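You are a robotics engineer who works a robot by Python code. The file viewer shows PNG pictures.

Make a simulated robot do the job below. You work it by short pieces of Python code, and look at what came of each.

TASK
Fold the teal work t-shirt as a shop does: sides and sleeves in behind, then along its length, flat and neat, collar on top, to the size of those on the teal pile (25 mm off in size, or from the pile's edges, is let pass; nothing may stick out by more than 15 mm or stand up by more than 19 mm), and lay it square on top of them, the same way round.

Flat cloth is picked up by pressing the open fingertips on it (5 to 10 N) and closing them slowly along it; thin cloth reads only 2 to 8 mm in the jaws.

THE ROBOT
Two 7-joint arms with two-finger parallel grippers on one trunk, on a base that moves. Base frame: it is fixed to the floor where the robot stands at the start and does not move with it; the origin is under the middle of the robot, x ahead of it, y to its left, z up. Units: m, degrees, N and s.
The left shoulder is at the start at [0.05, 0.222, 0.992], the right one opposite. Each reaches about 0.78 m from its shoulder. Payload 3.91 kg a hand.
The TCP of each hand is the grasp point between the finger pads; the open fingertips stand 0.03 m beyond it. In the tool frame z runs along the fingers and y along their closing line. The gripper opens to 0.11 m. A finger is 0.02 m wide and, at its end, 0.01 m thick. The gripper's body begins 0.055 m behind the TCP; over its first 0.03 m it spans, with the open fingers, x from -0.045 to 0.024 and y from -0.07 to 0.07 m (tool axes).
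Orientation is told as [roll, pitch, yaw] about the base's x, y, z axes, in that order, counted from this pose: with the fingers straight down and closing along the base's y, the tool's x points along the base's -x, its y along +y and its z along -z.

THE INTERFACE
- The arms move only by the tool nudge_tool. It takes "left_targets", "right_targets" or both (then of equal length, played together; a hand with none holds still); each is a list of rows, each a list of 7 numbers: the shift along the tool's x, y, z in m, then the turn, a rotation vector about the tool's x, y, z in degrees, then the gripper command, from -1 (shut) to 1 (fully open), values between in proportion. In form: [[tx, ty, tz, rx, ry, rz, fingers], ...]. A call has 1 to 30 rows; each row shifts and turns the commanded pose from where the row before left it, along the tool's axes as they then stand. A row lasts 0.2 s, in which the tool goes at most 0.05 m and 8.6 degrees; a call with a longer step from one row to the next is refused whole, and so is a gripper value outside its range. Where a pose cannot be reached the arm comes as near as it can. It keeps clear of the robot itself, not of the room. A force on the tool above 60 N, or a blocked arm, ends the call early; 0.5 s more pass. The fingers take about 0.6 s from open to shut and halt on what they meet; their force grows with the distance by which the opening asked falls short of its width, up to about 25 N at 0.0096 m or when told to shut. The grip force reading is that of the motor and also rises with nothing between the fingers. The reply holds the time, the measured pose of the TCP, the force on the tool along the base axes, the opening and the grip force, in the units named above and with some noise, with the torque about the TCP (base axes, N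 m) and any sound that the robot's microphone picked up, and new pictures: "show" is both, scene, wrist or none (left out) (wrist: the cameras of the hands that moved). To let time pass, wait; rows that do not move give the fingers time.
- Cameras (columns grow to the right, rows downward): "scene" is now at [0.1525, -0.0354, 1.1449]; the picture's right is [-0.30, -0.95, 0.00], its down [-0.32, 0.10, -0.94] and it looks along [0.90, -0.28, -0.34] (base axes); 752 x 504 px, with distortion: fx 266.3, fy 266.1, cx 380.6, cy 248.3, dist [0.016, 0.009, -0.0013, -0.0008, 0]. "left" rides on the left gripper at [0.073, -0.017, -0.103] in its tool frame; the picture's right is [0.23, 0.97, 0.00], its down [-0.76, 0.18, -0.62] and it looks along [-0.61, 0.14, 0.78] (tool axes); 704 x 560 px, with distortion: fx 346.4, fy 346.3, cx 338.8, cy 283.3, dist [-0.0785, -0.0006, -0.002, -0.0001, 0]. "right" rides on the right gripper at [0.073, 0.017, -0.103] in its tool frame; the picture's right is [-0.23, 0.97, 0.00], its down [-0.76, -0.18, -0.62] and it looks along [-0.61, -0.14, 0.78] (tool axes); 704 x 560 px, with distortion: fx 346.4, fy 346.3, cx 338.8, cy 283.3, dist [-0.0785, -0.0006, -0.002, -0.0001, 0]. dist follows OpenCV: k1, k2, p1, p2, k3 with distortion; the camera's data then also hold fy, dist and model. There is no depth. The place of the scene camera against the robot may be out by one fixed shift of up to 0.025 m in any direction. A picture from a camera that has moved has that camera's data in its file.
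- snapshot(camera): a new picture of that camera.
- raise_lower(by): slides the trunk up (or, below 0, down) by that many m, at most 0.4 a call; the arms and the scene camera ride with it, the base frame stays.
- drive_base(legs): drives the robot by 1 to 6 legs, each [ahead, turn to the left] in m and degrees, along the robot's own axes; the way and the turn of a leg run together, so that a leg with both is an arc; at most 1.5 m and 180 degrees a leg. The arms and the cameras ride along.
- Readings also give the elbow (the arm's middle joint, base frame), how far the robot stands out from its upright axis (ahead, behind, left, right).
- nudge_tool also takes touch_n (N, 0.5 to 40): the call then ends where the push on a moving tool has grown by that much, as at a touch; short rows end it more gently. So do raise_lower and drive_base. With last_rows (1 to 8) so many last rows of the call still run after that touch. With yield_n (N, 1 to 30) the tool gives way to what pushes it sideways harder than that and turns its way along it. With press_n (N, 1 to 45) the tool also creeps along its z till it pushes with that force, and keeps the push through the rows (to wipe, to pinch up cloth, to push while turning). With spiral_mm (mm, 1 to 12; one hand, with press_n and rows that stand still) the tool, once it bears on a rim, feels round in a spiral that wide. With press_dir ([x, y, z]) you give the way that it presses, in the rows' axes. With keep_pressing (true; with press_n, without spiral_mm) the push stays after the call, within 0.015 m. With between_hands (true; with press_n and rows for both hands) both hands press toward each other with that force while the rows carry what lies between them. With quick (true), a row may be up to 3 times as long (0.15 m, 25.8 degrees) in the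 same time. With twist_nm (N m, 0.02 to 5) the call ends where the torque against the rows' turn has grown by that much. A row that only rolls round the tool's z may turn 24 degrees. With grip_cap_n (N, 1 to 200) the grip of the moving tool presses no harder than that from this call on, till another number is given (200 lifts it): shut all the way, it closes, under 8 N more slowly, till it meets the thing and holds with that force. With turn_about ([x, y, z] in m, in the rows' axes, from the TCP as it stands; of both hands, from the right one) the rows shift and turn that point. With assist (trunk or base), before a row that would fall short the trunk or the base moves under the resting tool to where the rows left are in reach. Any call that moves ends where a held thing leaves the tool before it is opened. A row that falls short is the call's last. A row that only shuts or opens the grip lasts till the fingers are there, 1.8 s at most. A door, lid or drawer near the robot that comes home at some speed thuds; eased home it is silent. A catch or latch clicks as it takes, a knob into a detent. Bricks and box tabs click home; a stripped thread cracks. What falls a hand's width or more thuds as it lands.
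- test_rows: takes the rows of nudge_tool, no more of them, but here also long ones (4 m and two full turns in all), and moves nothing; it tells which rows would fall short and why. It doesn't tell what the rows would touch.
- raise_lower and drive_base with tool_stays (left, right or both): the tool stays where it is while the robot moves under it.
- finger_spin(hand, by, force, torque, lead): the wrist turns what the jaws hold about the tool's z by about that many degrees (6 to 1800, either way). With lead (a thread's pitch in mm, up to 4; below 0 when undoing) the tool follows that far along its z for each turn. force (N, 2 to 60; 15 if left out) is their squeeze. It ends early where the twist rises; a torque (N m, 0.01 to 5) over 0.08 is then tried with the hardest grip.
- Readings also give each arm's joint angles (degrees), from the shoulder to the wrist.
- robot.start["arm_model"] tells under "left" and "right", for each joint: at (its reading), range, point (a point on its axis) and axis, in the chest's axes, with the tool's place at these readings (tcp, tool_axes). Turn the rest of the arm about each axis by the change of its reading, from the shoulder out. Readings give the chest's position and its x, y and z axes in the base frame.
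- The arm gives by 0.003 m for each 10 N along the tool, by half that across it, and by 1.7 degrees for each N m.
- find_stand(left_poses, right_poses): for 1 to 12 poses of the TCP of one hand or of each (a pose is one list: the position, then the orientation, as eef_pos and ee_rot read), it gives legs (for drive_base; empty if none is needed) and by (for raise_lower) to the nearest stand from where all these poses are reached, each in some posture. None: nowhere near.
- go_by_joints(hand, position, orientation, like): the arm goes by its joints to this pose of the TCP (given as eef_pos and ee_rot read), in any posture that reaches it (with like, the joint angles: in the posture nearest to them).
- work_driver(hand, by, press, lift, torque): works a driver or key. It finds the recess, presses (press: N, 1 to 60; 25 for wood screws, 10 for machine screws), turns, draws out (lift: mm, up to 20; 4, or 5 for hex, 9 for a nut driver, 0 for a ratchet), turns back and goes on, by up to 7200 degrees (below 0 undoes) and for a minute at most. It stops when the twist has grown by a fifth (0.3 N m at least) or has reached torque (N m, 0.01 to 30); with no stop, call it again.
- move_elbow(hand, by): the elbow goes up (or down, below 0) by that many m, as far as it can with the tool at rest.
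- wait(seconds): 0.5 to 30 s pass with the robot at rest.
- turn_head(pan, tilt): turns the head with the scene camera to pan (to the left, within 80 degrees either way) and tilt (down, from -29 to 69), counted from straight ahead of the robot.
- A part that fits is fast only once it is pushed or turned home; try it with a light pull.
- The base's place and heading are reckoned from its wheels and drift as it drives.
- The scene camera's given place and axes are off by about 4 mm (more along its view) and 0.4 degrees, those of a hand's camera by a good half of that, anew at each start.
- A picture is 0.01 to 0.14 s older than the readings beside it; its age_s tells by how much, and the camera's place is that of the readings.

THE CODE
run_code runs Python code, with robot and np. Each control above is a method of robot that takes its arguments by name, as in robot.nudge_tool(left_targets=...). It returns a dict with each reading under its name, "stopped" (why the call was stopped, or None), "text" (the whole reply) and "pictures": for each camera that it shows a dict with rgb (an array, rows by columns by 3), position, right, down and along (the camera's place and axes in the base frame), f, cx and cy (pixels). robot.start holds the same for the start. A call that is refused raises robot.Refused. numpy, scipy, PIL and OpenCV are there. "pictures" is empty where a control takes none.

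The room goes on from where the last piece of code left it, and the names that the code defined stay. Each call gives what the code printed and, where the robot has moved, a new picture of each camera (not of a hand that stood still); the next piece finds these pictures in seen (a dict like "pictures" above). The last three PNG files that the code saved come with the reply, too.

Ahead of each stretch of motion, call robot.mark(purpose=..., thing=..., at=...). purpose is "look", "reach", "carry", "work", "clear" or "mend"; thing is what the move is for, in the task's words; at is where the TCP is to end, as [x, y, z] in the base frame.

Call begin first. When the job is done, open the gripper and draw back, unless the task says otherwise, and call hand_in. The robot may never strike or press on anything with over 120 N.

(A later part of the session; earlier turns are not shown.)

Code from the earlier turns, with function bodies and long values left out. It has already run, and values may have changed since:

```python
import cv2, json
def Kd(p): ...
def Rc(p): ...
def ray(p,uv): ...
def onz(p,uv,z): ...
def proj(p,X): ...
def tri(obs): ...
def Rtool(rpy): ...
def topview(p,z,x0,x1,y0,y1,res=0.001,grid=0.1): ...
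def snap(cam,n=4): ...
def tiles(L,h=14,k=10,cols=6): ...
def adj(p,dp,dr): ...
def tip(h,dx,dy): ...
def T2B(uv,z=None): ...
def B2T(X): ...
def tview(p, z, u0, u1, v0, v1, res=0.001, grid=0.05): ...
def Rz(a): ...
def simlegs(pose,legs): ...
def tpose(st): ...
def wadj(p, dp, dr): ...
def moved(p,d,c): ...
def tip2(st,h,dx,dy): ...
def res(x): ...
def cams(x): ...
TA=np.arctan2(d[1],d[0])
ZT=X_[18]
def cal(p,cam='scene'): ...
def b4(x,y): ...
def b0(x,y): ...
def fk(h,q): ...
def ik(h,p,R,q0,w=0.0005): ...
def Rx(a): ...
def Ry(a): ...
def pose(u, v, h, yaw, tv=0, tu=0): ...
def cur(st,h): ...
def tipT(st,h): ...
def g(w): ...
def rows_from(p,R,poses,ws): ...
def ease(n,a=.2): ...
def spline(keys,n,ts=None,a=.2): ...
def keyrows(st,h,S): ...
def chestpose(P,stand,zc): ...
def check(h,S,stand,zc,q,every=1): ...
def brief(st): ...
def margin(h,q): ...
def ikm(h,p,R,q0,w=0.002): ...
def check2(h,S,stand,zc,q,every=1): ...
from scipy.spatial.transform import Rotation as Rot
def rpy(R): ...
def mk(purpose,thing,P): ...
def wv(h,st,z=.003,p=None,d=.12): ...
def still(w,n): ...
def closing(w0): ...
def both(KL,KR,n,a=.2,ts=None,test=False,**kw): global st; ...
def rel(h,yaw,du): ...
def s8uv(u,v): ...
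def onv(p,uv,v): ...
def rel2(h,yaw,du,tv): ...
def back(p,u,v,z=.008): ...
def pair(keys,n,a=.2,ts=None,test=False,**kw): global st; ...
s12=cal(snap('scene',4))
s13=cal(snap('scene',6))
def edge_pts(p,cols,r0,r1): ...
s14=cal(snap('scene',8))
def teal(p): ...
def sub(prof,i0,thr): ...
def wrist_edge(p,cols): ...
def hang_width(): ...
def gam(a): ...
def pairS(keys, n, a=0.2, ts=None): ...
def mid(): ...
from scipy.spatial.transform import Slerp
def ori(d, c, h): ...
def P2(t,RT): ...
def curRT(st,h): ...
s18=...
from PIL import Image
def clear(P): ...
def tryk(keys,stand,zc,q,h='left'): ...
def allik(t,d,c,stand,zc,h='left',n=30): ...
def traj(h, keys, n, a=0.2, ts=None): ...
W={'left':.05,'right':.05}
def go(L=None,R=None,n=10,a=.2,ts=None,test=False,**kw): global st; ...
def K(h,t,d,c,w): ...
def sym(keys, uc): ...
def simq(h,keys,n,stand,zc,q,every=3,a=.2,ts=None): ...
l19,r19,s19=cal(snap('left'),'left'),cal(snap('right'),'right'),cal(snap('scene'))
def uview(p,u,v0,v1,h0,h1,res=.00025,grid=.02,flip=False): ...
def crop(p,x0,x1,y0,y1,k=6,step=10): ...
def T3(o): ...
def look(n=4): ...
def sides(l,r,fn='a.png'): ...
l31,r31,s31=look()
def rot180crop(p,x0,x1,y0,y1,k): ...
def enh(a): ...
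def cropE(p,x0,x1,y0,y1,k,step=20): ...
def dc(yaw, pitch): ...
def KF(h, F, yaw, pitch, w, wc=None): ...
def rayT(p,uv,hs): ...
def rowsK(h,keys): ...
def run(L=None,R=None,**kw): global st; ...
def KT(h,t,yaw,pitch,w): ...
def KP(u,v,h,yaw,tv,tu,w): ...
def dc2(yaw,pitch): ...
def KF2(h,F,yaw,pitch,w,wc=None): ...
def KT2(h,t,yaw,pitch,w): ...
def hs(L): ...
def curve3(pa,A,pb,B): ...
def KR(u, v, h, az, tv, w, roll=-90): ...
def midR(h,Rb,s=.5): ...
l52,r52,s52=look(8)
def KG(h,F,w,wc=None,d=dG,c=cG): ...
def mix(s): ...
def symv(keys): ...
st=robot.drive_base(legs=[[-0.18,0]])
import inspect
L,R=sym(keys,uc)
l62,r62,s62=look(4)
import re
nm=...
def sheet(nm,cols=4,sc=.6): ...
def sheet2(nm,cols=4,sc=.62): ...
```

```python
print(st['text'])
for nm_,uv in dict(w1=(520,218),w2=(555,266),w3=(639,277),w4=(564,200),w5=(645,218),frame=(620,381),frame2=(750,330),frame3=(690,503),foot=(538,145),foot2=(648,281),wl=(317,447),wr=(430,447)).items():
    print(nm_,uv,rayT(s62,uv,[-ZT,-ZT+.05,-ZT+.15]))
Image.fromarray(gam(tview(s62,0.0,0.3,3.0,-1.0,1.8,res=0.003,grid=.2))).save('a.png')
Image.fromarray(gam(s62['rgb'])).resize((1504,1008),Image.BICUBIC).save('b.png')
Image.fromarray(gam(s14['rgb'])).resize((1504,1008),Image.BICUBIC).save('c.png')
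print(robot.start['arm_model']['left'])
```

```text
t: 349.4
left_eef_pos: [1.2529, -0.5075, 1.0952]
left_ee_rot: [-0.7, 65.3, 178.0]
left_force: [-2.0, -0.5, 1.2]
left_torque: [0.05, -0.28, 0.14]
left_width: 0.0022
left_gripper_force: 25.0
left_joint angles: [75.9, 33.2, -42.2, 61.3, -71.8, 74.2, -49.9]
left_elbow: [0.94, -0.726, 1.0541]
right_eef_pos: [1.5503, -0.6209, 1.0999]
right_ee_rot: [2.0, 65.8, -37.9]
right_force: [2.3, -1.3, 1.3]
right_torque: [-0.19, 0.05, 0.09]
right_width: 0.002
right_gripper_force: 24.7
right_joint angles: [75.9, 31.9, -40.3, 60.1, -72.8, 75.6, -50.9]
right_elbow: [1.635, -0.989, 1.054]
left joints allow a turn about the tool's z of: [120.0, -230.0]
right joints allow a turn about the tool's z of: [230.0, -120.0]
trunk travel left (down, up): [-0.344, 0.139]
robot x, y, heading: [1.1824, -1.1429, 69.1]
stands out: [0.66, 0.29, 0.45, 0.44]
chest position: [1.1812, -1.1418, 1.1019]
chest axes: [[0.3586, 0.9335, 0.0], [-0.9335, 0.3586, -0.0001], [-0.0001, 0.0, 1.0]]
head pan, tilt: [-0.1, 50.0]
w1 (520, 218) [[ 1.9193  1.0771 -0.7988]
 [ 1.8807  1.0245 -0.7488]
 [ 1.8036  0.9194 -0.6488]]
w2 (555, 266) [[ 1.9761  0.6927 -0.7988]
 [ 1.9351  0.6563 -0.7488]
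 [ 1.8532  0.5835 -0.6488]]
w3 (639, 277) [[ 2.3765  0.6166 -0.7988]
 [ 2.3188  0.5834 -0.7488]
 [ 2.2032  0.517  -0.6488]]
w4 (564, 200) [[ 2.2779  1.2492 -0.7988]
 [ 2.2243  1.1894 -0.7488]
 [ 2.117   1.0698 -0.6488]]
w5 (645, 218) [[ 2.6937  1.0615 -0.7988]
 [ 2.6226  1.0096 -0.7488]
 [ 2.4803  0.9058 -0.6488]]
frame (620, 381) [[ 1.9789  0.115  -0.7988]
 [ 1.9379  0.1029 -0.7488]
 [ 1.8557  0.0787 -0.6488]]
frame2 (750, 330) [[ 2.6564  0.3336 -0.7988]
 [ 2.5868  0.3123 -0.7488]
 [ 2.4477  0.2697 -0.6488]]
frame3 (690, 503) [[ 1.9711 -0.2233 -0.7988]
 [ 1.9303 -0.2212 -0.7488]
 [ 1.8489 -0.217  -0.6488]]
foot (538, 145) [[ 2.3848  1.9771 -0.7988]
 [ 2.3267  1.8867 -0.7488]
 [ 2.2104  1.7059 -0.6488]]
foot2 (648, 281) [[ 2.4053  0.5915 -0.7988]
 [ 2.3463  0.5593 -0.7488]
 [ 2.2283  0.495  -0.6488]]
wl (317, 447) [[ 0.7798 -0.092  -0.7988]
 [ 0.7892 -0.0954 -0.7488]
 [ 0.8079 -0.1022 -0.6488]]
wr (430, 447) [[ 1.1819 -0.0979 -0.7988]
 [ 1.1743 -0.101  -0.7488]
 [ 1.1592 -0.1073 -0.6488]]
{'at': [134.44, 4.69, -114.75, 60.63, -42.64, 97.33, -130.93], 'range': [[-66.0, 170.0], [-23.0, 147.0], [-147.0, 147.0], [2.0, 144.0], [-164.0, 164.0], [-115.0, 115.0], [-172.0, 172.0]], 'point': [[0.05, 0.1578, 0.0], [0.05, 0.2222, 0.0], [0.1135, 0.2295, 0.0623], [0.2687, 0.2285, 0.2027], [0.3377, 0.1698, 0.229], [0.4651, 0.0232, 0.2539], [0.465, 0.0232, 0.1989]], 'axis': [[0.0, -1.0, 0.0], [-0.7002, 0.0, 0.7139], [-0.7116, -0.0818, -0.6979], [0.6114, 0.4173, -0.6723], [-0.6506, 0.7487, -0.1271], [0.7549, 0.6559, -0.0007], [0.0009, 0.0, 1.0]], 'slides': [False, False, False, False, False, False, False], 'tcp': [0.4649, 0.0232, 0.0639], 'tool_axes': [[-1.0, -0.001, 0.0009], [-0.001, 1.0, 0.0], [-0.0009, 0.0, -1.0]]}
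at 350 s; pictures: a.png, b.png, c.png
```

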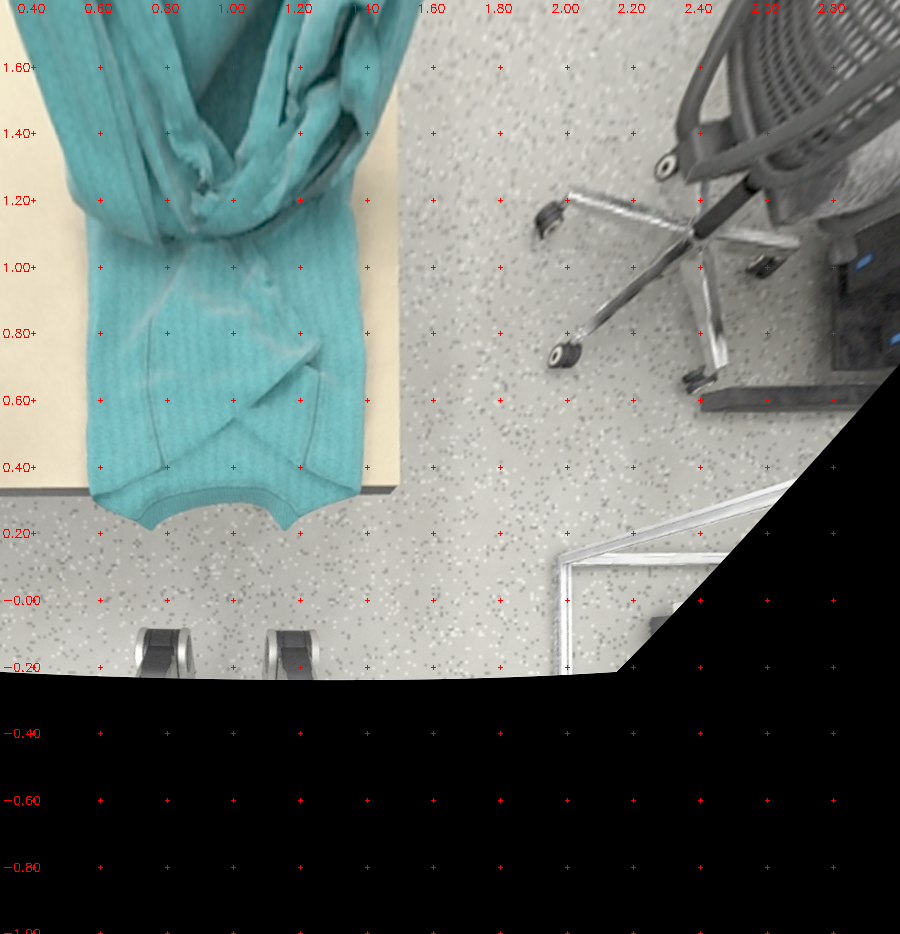

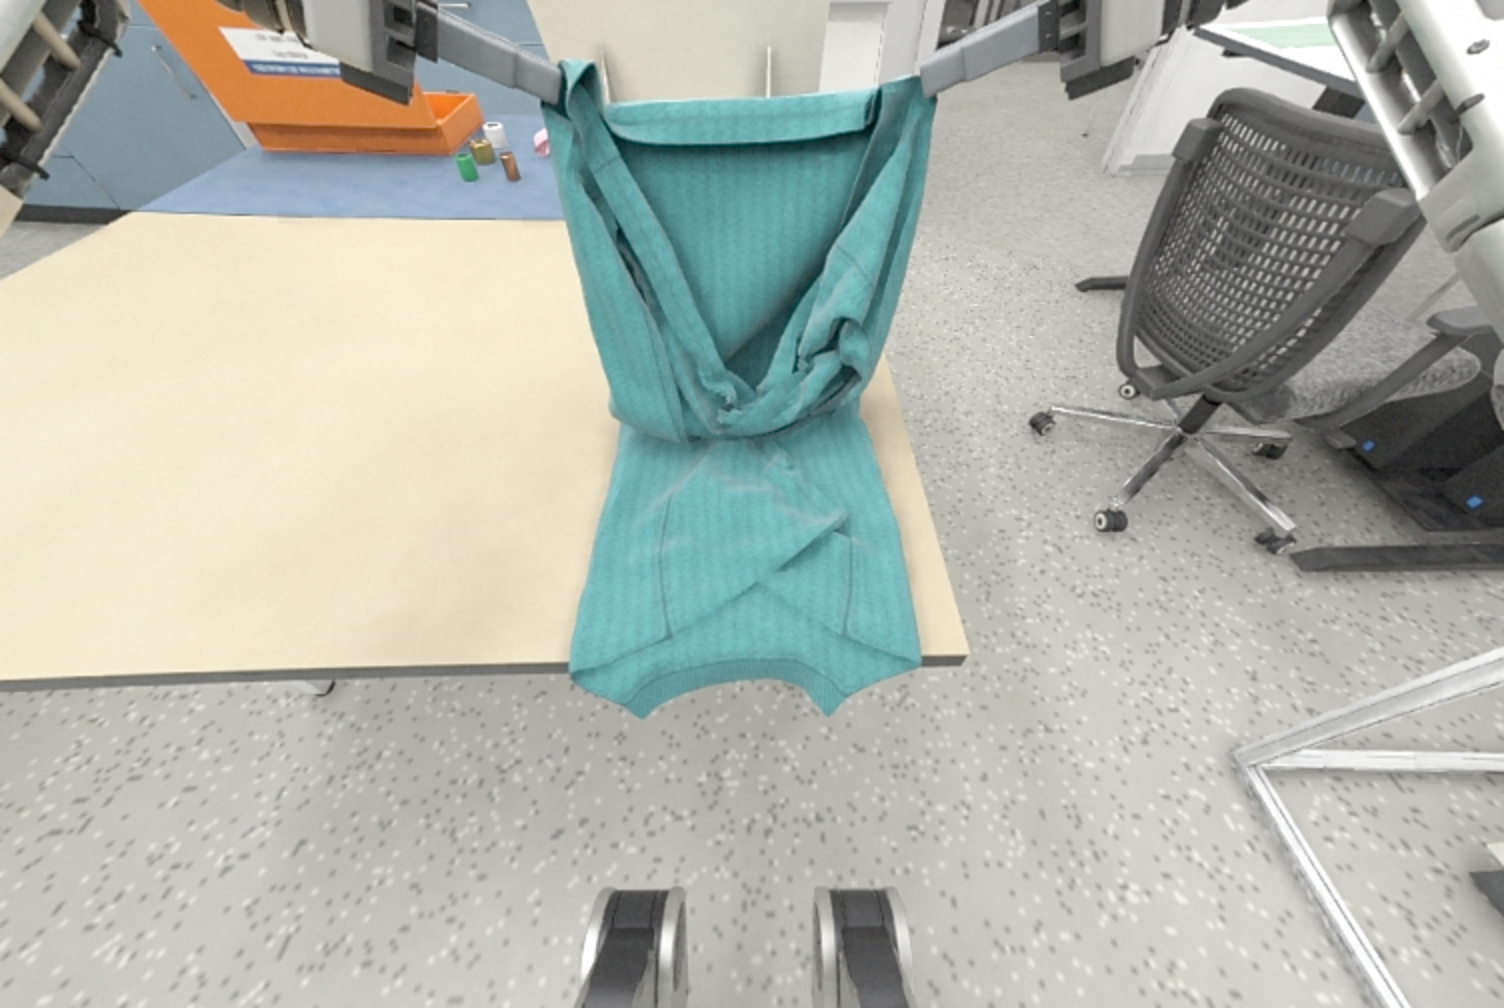

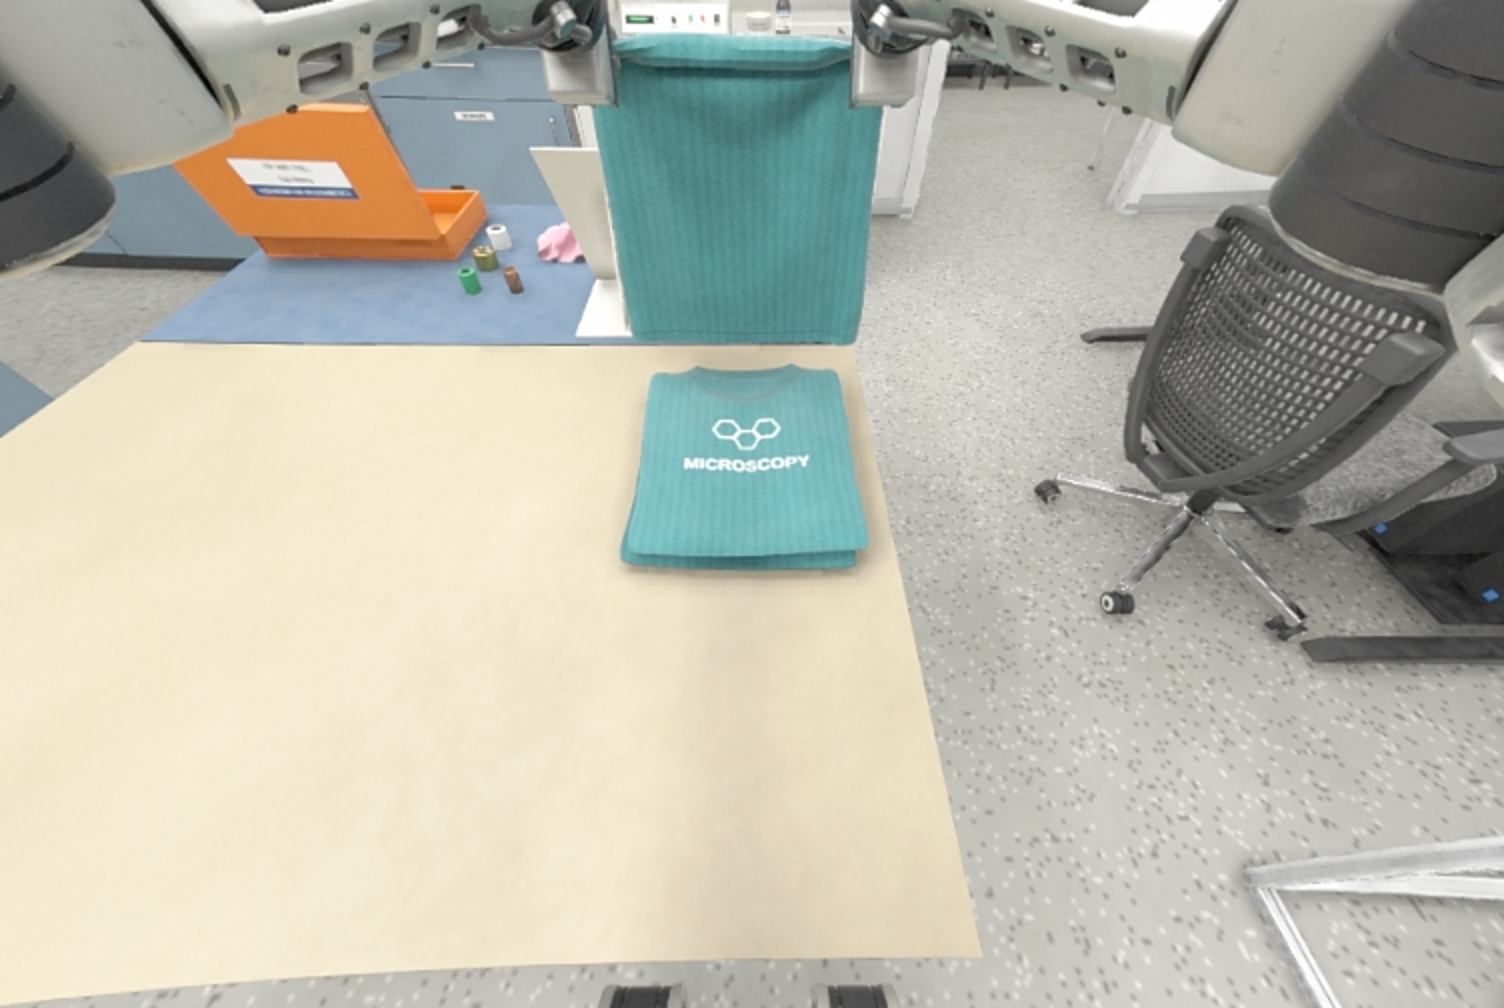

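```python
import types
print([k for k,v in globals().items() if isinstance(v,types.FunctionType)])
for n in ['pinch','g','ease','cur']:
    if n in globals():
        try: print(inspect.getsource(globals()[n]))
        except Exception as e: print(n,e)
def hand_of(p,h):
    s=-1 if h=='left' else 1
    C=np.array([[.23*-s,.97,0],[-.76,.18*-s,-.62],[-.61,.14*-s,.78]]).T
    U,_,Vt=np.linalg.svd(C); C=U@Vt
    Rw=np.c_[p['right'],p['down'],p['along']]@C.T
    tcp=np.array(p['position'])-Rw@np.array([.073,.017*s,-.103])
    RT=Rz(-np.degrees(TA))@Rw
    return np.round(B2T(tcp+.03*Rw[:,2])-[0,0,ZT],3),'d',np.round(RT[:,2],2),'c',np.round(RT[:,1],2)
for i in list(range(11,24))+[45,54]:
    for a,h in (('l','left'),('r','right')):
        k=a+str(i)
        if k in globals() and isinstance(globals()[k],dict): print(k,*hand_of(globals()[k],h), np.round(B2T(globals()['s%d'%i]['position'])-[0,0,ZT],3))
Image.fromarray(np.hstack([gam(tview(p,ZT+0.055,0.76,1.22,0.25,0.78,res=0.0008)) for p in (s18,s19,s31)])).save('a.png')
```

```text
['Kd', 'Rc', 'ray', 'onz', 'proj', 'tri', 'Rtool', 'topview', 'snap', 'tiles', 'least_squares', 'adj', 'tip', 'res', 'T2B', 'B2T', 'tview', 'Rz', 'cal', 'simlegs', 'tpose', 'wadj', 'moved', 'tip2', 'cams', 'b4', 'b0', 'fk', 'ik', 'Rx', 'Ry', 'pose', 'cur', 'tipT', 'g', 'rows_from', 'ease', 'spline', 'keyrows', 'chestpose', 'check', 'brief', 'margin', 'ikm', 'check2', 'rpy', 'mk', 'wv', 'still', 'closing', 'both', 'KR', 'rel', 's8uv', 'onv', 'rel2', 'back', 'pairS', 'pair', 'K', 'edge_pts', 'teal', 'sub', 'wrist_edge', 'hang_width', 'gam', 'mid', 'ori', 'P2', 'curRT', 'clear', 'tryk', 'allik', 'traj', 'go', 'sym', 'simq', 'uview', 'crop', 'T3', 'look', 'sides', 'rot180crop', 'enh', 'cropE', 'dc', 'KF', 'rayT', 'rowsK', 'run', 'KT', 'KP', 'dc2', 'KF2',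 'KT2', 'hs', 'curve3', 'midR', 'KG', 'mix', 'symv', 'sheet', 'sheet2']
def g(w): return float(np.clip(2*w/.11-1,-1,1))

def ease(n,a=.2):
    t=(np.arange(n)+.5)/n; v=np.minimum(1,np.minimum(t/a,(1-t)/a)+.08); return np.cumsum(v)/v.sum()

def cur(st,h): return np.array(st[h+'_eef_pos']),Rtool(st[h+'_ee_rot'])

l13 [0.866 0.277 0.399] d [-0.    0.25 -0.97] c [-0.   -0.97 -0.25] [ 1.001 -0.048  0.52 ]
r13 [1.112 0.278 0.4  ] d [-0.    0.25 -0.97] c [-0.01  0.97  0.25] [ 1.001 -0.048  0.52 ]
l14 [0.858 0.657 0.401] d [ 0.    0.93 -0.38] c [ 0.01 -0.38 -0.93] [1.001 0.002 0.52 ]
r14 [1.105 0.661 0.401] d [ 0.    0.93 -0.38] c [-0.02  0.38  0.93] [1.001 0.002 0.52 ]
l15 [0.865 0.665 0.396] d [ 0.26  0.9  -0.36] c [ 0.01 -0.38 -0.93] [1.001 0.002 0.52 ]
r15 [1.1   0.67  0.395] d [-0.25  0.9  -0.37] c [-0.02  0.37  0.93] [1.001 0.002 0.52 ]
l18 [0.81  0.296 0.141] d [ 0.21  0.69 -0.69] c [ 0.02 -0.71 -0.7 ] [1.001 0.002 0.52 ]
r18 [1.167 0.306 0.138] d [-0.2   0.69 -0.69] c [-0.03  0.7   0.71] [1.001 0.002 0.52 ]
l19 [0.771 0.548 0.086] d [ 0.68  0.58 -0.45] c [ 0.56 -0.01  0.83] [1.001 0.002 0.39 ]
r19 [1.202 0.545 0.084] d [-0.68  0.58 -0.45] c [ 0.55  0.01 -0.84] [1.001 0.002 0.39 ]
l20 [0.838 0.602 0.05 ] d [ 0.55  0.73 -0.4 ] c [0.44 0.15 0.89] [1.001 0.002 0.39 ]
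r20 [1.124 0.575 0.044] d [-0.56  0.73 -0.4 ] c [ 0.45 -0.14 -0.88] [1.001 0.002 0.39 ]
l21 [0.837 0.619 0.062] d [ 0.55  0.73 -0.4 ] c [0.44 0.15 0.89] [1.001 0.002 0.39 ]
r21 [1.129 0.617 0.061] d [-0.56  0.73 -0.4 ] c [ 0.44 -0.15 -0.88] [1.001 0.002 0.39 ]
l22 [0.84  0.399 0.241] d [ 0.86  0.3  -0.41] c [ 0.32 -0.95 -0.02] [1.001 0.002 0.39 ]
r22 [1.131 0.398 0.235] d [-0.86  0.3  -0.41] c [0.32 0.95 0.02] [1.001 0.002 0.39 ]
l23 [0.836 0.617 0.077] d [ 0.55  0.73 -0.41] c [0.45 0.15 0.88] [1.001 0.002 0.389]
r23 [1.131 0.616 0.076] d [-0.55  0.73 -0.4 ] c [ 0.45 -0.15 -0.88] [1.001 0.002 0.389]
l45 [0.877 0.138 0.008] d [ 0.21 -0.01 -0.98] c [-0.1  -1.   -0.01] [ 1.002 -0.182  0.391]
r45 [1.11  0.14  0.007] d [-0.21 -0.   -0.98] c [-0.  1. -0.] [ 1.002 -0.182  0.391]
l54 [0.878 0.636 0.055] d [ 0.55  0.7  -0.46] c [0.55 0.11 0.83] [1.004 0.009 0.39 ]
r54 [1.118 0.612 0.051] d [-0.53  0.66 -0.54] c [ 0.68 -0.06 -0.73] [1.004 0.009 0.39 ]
at 350 s; pictures: a.png
```

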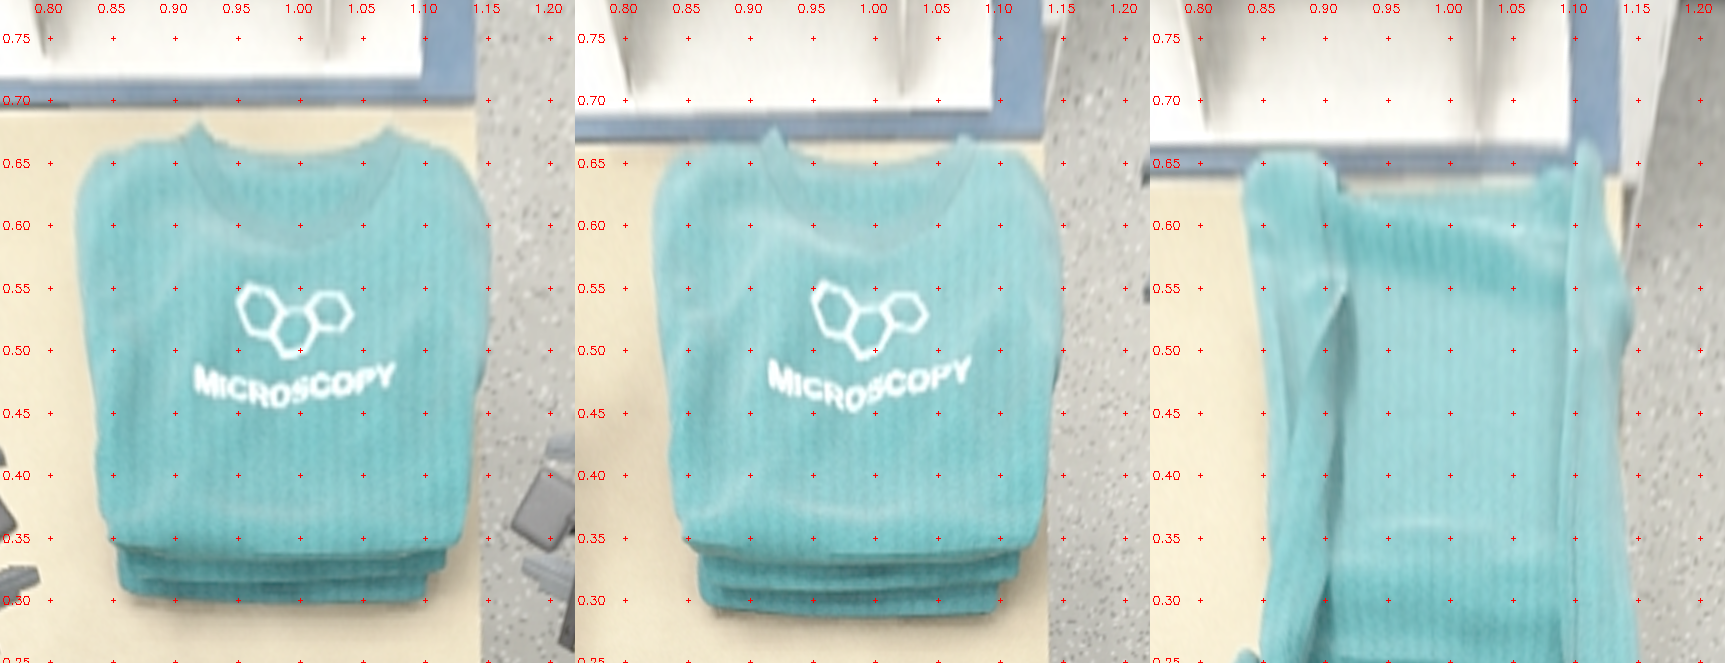

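```python
import linecache
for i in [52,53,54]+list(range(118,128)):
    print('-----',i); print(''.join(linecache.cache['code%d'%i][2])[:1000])
NS=(0.990,-0.137,89.5)
def RP(h,tv,lean,yaw=0):
    # top pinch, cameras inward; tv: fingers swung forward from vertical; lean: fingers swung inward
    R=Rz(yaw)@Rx(tv)@Ry(-lean)@ori((0,0,-1),(0,-1,0),'left')
    return R if h=='left' else np.diag([-1,1,1])@(Rz(-2*yaw)@R)@np.diag([1,-1,1])
print(np.round(RP('left',68,15),2),np.round(RP('right',68,15),2))
q=np.array(st['left_joint angles'])
for t,tv,ln in [((.88,.156,.01),0,8),((.88,.2,.25),15,8),((.88,.3,.5),50,10),((.875,.5,.54),70,12),((.87,.64,.54),80,12),((.87,.66,.54),85,12),((.87,.66,.54),75,12),((.87,.68,.50),85,12)]:
    stand=(0.99,-0.317,89.5) if t[1]<.31 else NS
    P=P2(np.array(t),RP('left',tv,ln)); q,ep,er=ikm('left',*chestpose(P,stand,1.235 if t[2]>.2 else 1.102),q); print(t,tv,np.round(q),round(ep,4),round(er,1))
```

```text
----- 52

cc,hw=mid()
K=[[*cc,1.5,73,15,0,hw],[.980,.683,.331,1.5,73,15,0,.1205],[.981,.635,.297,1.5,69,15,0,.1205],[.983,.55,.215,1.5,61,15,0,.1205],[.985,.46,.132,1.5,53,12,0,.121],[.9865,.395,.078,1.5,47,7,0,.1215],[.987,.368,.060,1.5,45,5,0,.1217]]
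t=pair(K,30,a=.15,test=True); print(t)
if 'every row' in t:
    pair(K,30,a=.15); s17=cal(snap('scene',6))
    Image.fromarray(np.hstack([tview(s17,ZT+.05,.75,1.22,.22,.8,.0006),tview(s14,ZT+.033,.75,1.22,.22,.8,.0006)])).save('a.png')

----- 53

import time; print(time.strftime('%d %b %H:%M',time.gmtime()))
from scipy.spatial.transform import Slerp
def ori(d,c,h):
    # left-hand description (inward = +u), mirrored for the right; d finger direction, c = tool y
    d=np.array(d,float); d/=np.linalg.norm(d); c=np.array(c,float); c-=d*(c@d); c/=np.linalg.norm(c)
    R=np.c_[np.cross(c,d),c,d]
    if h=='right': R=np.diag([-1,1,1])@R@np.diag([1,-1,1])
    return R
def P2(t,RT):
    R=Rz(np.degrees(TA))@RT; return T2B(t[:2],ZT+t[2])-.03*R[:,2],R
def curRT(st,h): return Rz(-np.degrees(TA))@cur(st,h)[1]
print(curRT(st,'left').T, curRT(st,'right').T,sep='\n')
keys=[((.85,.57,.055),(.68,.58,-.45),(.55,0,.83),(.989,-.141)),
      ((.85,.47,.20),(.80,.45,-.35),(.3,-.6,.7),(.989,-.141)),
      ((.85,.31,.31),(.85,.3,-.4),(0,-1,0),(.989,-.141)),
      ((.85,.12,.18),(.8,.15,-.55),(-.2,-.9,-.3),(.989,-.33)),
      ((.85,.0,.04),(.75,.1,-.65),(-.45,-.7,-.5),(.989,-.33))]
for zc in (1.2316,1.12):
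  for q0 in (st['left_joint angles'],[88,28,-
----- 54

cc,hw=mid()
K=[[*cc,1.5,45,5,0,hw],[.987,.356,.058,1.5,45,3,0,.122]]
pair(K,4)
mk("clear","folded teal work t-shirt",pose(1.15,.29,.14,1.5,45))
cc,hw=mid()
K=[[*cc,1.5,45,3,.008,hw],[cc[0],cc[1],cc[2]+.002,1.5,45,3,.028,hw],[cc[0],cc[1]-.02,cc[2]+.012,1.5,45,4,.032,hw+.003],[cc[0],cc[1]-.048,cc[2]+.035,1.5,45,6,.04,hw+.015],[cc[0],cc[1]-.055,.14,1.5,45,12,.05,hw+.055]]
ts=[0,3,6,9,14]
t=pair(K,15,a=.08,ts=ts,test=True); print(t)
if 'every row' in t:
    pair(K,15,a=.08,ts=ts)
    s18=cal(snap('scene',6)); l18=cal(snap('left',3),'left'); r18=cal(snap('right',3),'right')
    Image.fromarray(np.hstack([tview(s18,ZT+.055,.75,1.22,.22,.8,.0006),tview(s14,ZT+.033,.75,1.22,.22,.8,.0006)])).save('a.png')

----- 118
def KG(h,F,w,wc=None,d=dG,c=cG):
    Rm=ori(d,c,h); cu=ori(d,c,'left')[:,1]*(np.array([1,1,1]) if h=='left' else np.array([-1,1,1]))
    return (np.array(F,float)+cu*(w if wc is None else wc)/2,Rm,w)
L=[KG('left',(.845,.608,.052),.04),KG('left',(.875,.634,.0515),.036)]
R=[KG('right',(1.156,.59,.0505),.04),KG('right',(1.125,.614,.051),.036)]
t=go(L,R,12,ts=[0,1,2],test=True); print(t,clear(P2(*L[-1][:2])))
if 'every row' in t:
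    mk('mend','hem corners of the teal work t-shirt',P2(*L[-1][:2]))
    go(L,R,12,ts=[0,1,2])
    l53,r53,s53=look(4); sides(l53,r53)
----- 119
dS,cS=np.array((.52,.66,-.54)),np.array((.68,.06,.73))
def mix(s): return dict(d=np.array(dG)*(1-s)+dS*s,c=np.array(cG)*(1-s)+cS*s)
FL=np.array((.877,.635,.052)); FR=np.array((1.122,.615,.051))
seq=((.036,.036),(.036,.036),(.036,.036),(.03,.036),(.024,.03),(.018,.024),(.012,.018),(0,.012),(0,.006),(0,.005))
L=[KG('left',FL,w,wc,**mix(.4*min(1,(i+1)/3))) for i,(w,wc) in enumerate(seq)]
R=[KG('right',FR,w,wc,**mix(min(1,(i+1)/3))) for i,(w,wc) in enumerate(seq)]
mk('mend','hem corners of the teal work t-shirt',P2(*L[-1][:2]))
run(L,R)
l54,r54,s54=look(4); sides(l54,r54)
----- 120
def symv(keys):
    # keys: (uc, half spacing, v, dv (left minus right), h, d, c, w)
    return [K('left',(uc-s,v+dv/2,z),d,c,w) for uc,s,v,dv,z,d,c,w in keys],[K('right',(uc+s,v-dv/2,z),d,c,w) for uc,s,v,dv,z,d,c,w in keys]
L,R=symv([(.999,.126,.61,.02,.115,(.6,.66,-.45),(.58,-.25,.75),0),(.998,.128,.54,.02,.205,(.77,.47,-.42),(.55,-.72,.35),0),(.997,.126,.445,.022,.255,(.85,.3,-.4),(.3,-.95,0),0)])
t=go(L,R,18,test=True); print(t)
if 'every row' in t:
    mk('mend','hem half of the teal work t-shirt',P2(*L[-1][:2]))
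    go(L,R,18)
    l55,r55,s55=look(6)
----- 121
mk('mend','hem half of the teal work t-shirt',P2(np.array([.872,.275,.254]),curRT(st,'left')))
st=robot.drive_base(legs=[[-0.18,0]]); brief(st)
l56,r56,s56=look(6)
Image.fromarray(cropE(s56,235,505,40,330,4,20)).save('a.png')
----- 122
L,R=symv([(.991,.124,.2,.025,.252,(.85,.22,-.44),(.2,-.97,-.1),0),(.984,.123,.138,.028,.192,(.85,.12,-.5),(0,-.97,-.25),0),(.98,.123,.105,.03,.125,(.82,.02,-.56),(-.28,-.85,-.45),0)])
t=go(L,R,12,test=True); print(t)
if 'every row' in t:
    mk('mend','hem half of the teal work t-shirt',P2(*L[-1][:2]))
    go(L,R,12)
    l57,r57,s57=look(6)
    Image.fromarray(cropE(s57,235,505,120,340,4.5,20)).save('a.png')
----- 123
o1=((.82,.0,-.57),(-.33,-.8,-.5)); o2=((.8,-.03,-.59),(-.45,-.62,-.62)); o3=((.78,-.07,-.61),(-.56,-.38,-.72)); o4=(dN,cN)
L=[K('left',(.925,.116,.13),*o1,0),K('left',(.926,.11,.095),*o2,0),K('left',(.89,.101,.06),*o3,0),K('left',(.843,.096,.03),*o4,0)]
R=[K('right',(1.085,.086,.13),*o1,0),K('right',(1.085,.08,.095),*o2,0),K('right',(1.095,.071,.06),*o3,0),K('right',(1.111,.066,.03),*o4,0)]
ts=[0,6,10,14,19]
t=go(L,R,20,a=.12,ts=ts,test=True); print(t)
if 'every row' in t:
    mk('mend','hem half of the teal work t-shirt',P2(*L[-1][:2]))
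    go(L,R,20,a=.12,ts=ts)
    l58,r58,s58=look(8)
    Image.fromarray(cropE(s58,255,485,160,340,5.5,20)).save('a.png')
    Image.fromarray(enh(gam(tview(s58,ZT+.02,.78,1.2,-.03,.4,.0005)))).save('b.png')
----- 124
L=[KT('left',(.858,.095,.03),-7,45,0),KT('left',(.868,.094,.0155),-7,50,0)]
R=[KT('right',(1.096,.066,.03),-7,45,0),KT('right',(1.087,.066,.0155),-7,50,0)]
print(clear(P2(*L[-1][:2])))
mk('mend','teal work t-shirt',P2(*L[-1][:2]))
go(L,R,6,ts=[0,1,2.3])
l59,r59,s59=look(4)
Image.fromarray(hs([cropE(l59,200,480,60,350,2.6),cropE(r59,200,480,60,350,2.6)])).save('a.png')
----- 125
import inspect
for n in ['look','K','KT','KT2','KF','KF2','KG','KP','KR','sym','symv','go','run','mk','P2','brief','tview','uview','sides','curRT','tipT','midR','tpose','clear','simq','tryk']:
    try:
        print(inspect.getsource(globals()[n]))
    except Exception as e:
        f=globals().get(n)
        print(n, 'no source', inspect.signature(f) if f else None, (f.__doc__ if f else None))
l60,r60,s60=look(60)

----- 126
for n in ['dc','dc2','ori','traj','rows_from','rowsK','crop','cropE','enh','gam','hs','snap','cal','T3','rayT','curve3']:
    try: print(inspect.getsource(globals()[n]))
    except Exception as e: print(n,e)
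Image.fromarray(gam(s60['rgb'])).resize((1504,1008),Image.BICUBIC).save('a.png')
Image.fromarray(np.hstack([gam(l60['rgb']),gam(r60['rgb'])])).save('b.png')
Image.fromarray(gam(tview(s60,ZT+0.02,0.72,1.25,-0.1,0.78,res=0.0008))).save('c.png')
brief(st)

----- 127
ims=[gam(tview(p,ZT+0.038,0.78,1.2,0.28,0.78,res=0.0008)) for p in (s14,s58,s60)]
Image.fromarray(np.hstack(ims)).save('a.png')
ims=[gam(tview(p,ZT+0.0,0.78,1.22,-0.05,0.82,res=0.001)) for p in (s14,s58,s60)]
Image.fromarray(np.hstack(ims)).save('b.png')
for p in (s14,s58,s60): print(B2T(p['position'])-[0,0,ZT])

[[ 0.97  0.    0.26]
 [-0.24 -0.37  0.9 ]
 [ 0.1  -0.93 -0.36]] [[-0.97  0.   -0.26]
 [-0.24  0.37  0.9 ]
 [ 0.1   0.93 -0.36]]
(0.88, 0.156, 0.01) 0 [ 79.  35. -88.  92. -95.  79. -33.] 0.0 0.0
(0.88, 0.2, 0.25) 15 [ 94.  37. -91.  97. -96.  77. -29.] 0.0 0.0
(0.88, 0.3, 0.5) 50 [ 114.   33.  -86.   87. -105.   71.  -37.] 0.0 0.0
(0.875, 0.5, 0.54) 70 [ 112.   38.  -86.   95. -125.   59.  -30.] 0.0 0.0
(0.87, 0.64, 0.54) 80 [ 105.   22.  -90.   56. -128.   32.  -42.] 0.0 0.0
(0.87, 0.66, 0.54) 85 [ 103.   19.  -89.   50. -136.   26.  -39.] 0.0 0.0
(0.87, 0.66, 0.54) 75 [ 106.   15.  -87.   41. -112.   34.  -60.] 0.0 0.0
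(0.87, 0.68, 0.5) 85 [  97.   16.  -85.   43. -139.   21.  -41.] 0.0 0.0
at 350 s; pictures: none, as the robot has not moved
```

```python
kB=((.77,.47,-.42),(.55,-.72,.35)); kC=((.66,.6,-.45),(.55,-.45,.66))
L,R=sym([(0.133,0.385,0.215,(.82,.38,-.42),(.42,-.86,.17),0),(0.133,0.445,0.145,*kB,0),(0.133,0.455,0.09,*kC,0)],0.993)
t=go(L,R,n=12,test=True); print(t)
if 'every row' in t:
    mk('mend','hem of the teal work t-shirt',P2(*L[-1][:2]))
    go(L,R,n=12)
    L,R=sym([(0.133,0.455,0.09,*kC,0.028),(0.16,0.43,0.11,*kC,0.034)],0.993)
    L+=[(np.array([.835,.31,.15]),Slerp([0,1],Rot.from_matrix([ori(*kC,'left'),RP('left',0,8)]))(.5).as_matrix(),.05),(np.array([.878,.151,.075]),RP('left',0,8),.06)]
    R+=[(np.array([1.151,.31,.15]),Slerp([0,1],Rot.from_matrix([ori(*kC,'right'),RP('right',0,8)]))(.5).as_matrix(),.05),(np.array([1.111,.151,.075]),RP('right',0,8),.06)]
    ts=[0,3,6,15,24]
    t=go(L,R,n=25,a=.1,ts=ts,test=True); print(t)
    if 'every row' in t:
        mk('mend','side edges of the teal work t-shirt',P2(*L[-1][:2]))
        go(L,R,n=25,a=.1,ts=ts)
        l63,r63,s63=look(4)
        Image.fromarray(gam(s63['rgb'][60:400,180:570])).resize((1170,1020),Image.BICUBIC).save('a.png')
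        Image.fromarray(np.hstack([gam(tview(l63,ZT+.008,0.8,1.0,-0.05,0.35,res=0.0005,grid=.02)),gam(tview(r63,ZT+.008,0.98,1.18,-0.05,0.35,res=0.0005,grid=.02))])).save('b.png')
```

```text
left_targets max step 0.031 8.0
right_targets max step 0.031 8.1
left hand would fall short: row 6, 7 (row 6: the arm is stretched; short by 0.02 m and 3.0 degrees; no clear posture reaches the last pose from here; it does with the base 0.1 m ahead and 0.0 to the left; it does with the tool turned by [13.0, 4.0, 27.0] degrees about the base axes; with assist the robot looks for a place from which the rows are in reach)
right hand would fall short: row 6, 7, 8 (row 6: the arm is stretched; short by 0.029 m and 4.0 degrees; no clear posture reaches the last pose from here; it does with the base 0.1 m ahead and 0.0 to the left; with assist the robot looks for a place from which the rows are in reach)
at 350 s; pictures: scene
```

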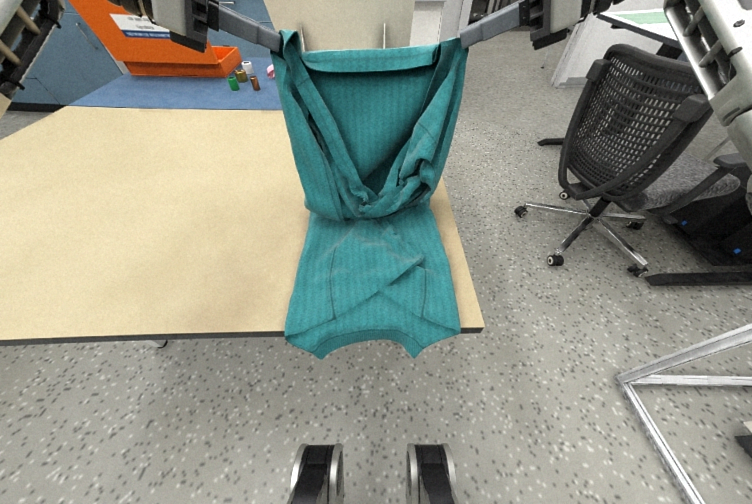

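```python
kB=((.66,.60,-.45),(.62,-.68,.2)); kC=((.58,.66,-.48),(.66,-.5,.45))
L,R=sym([(0.133,0.368,0.23,(.75,.5,-.43),(.5,-.84,.1),0),(0.133,0.418,0.165,*kB,0),(0.133,0.432,0.095,*kC,0)],0.993)
t=go(L,R,n=11,test=True); print(t)
if 'every row' in t:
    mk('mend','hem of the teal work t-shirt',P2(*L[-1][:2]))
    go(L,R,n=11)
    L,R=sym([(0.133,0.432,0.095,*kC,0.028),(0.162,0.41,0.118,*kC,0.034)],0.993)
    L+=[(np.array([.835,.30,.155]),Slerp([0,1],Rot.from_matrix([ori(*kC,'left'),RP('left',0,8)]))(.5).as_matrix(),.05),(np.array([.878,.151,.075]),RP('left',0,8),.06)]
    R+=[(np.array([1.151,.30,.155]),Slerp([0,1],Rot.from_matrix([ori(*kC,'right'),RP('right',0,8)]))(.5).as_matrix(),.05),(np.array([1.111,.151,.075]),RP('right',0,8),.06)]
    ts=[0,3,6,13,20]
    t=go(L,R,n=21,a=.1,ts=ts,test=True); print(t)
    if 'every row' in t:
        mk('mend','side edges of the teal work t-shirt',P2(*L[-1][:2]))
        go(L,R,n=21,a=.1,ts=ts)
        l63,r63,s63=look(4)
        Image.fromarray(gam(s63['rgb'][60:400,180:570])).resize((1170,1020),Image.BICUBIC).save('a.png')
        Image.fromarray(np.hstack([gam(tview(l63,ZT+.008,0.8,1.0,-0.05,0.35,res=0.0005,grid=.02)),gam(tview(r63,ZT+.008,0.98,1.18,-0.05,0.35,res=0.0005,grid=.02))])).save('b.png')
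```

```text
left_targets max step 0.029 6.3
right_targets max step 0.03 6.4
every row is in reach
t 352.6 stopped None stand [ 0.9904 -0.3167 89.4803] chest z 1.1019
left tip [0.8603 0.4315 0.0948] F [-0.6748 -2.4909  0.7   ] w 0.0022 25.1 [66.6, 20.7, -51.2, 42.1, -87.6, 40.6, -18.3]
right tip [1.1263 0.4312 0.0941] F [2.6355 0.6591 2.4   ] w 0.002 24.5 [67.4, 18.2, -49.3, 38.2, -87.6, 42.4, -21.4]
["left joints allow a turn about the tool's z of: [150.0, -190.0]", "right joints allow a turn about the tool's z of: [190.0, -150.0]"]
left_targets max step 0.03 6.6
right_targets max step 0.03 6.6
every row is in reach
t 357.5 stopped None stand [ 0.9903 -0.3166 89.4803] chest z 1.1019
left tip [0.8775 0.1505 0.0752] F [ 0.6428 -0.2946  1.    ] w 0.0587 0.1 [76.4, 35.2, -73.5, 95.9, -96.2, 92.8, -31.0]
right tip [1.1107 0.1507 0.0742] F [-1.2079 -0.7688  1.3   ] w 0.0579 0.0 [75.4, 35.0, -72.1, 95.3, -96.8, 93.1, -33.0]
["left joints allow a turn about the tool's z of: [140.0, -200.0]", "right joints allow a turn about the tool's z of: [210.0, -140.0]"]
at 357 s; pictures: scene, right, left, a.png, b.png
```

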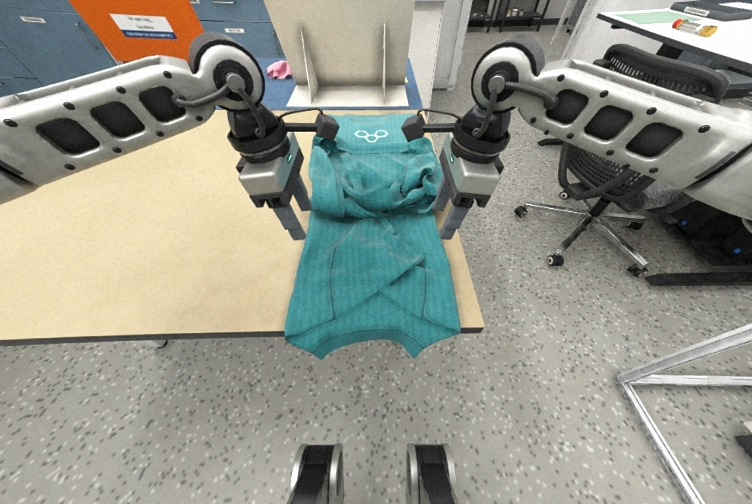

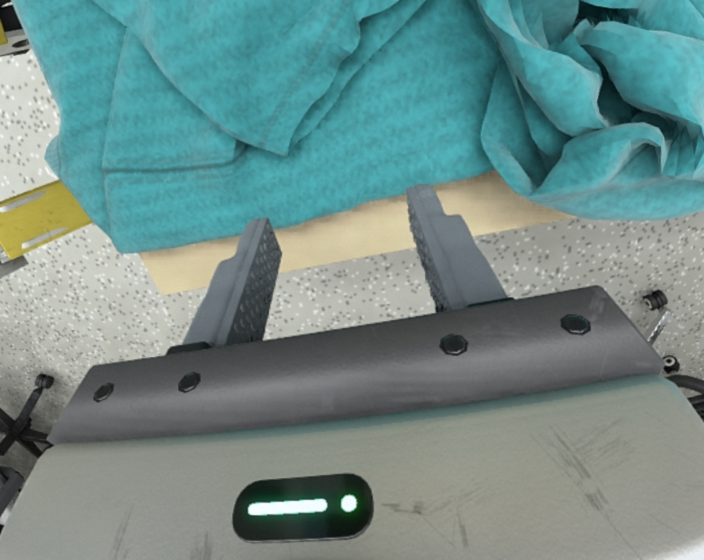

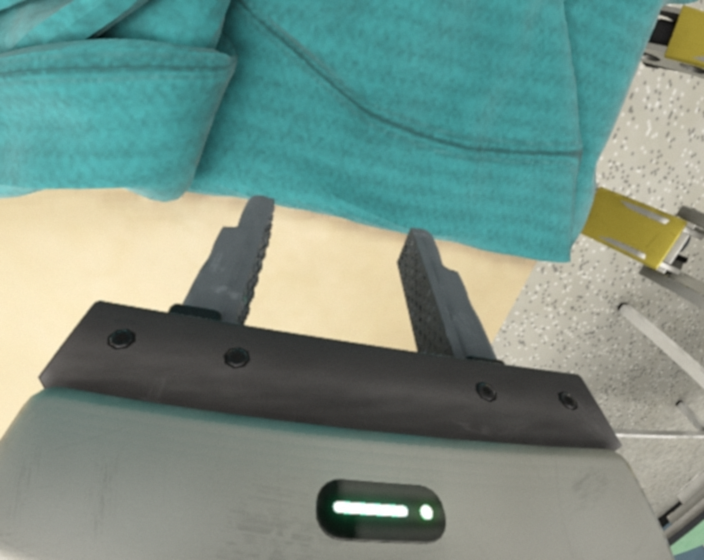

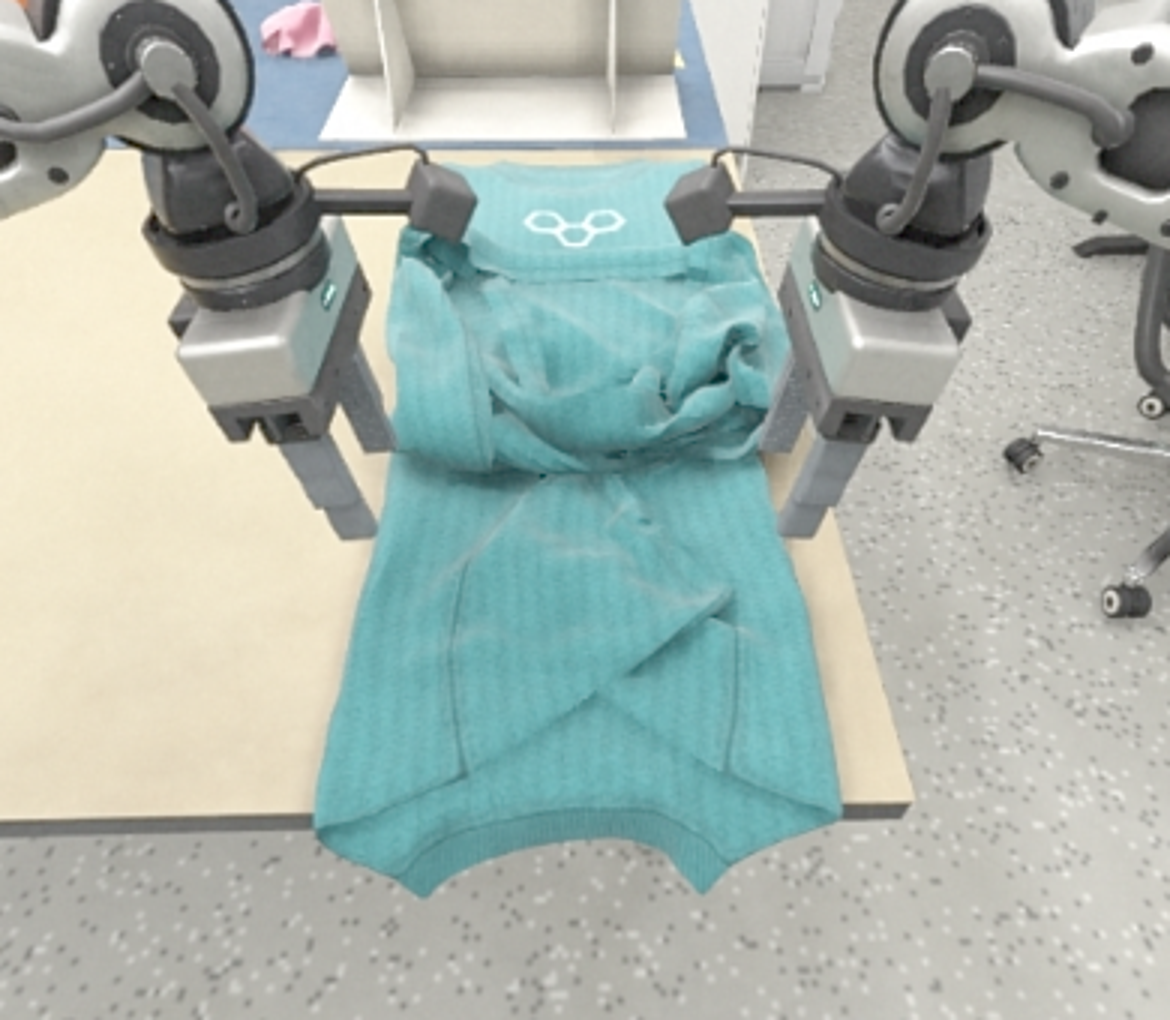

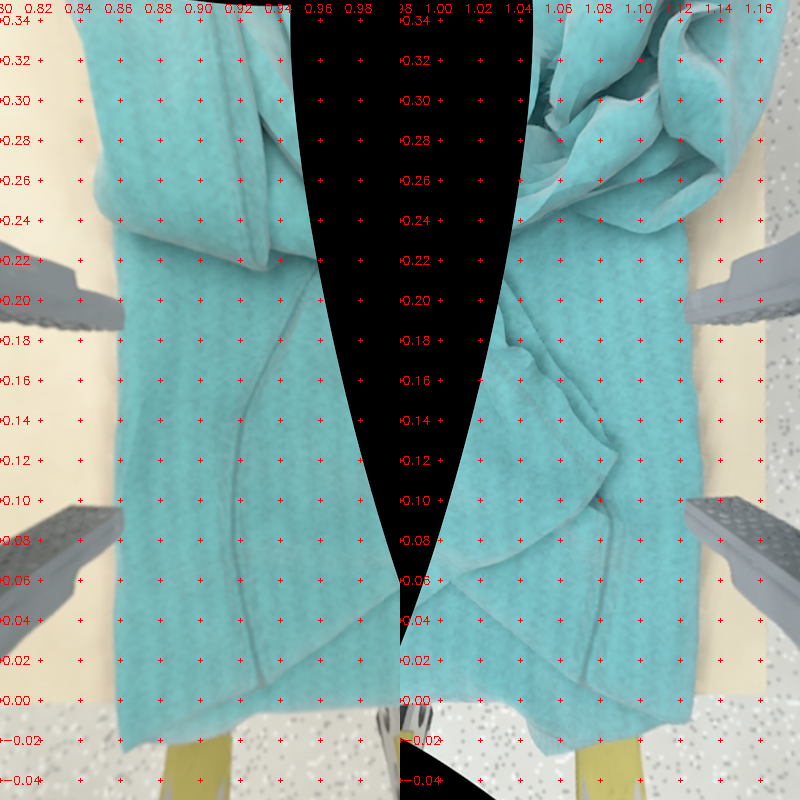

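```python
L=[(np.array([.884,.151,.013]),RP('left',0,4),.06)]; R=[(np.array([1.103,.151,.013]),RP('right',0,4),.06)]
mk('mend','side edges of the teal work t-shirt',P2(*L[-1][:2]))
go(L,R,n=6,a=.3)
c=still(.06,4)+[[0,0,0,0,0,0,g(w)] for w in (.051,.042,.033,.024,.015,0)]
st=robot.nudge_tool(left_targets=c,right_targets=c,press_n=8); brief(st); W.update(left=0,right=0)
l64,r64,s64=look(4)
Image.fromarray(gam(s64['rgb'][60:400,180:570])).resize((1170,1020),Image.BICUBIC).save('a.png')
Image.fromarray(hs([cropE(l64,160,540,0,340,2.2,40),cropE(r64,160,540,0,340,2.2,40)])).save('b.png')
```

```text
t 359.2 stopped None stand [ 0.9904 -0.3167 89.4803] chest z 1.1019
left tip [0.8849 0.151  0.0131] F [1.1008 0.1956 1.7   ] w 0.0587 0.1 [72.0, 31.7, -78.6, 92.8, -103.1, 89.0, -29.9]
right tip [1.1039 0.1507 0.0126] F [-0.9963 -0.4768  0.6   ] w 0.0579 0.0 [71.3, 31.3, -77.5, 92.1, -103.7, 89.8, -32.2]
["left joints allow a turn about the tool's z of: [140.0, -210.0]", "right joints allow a turn about the tool's z of: [210.0, -140.0]"]
t 366.5 stopped None stand [ 0.9904 -0.3167 89.4803] chest z 1.102
left tip [0.886  0.151  0.0066] F [ 1.7544 -0.415   8.1   ] w 0.0075 7.8 [71.3, 31.6, -78.9, 92.5, -103.9, 88.0, -30.0]
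right tip [1.1025 0.151  0.0061] F [-2.8415 -2.9758  8.1   ] w 0.0079 7.0 [70.6, 31.0, -77.8, 91.4, -104.3, 88.9, -32.1]
["left joints allow a turn about the tool's z of: [140.0, -210.0]", "right joints allow a turn about the tool's z of: [220.0, -140.0]"]
at 368 s; pictures: scene, right, left, a.png, b.png
```

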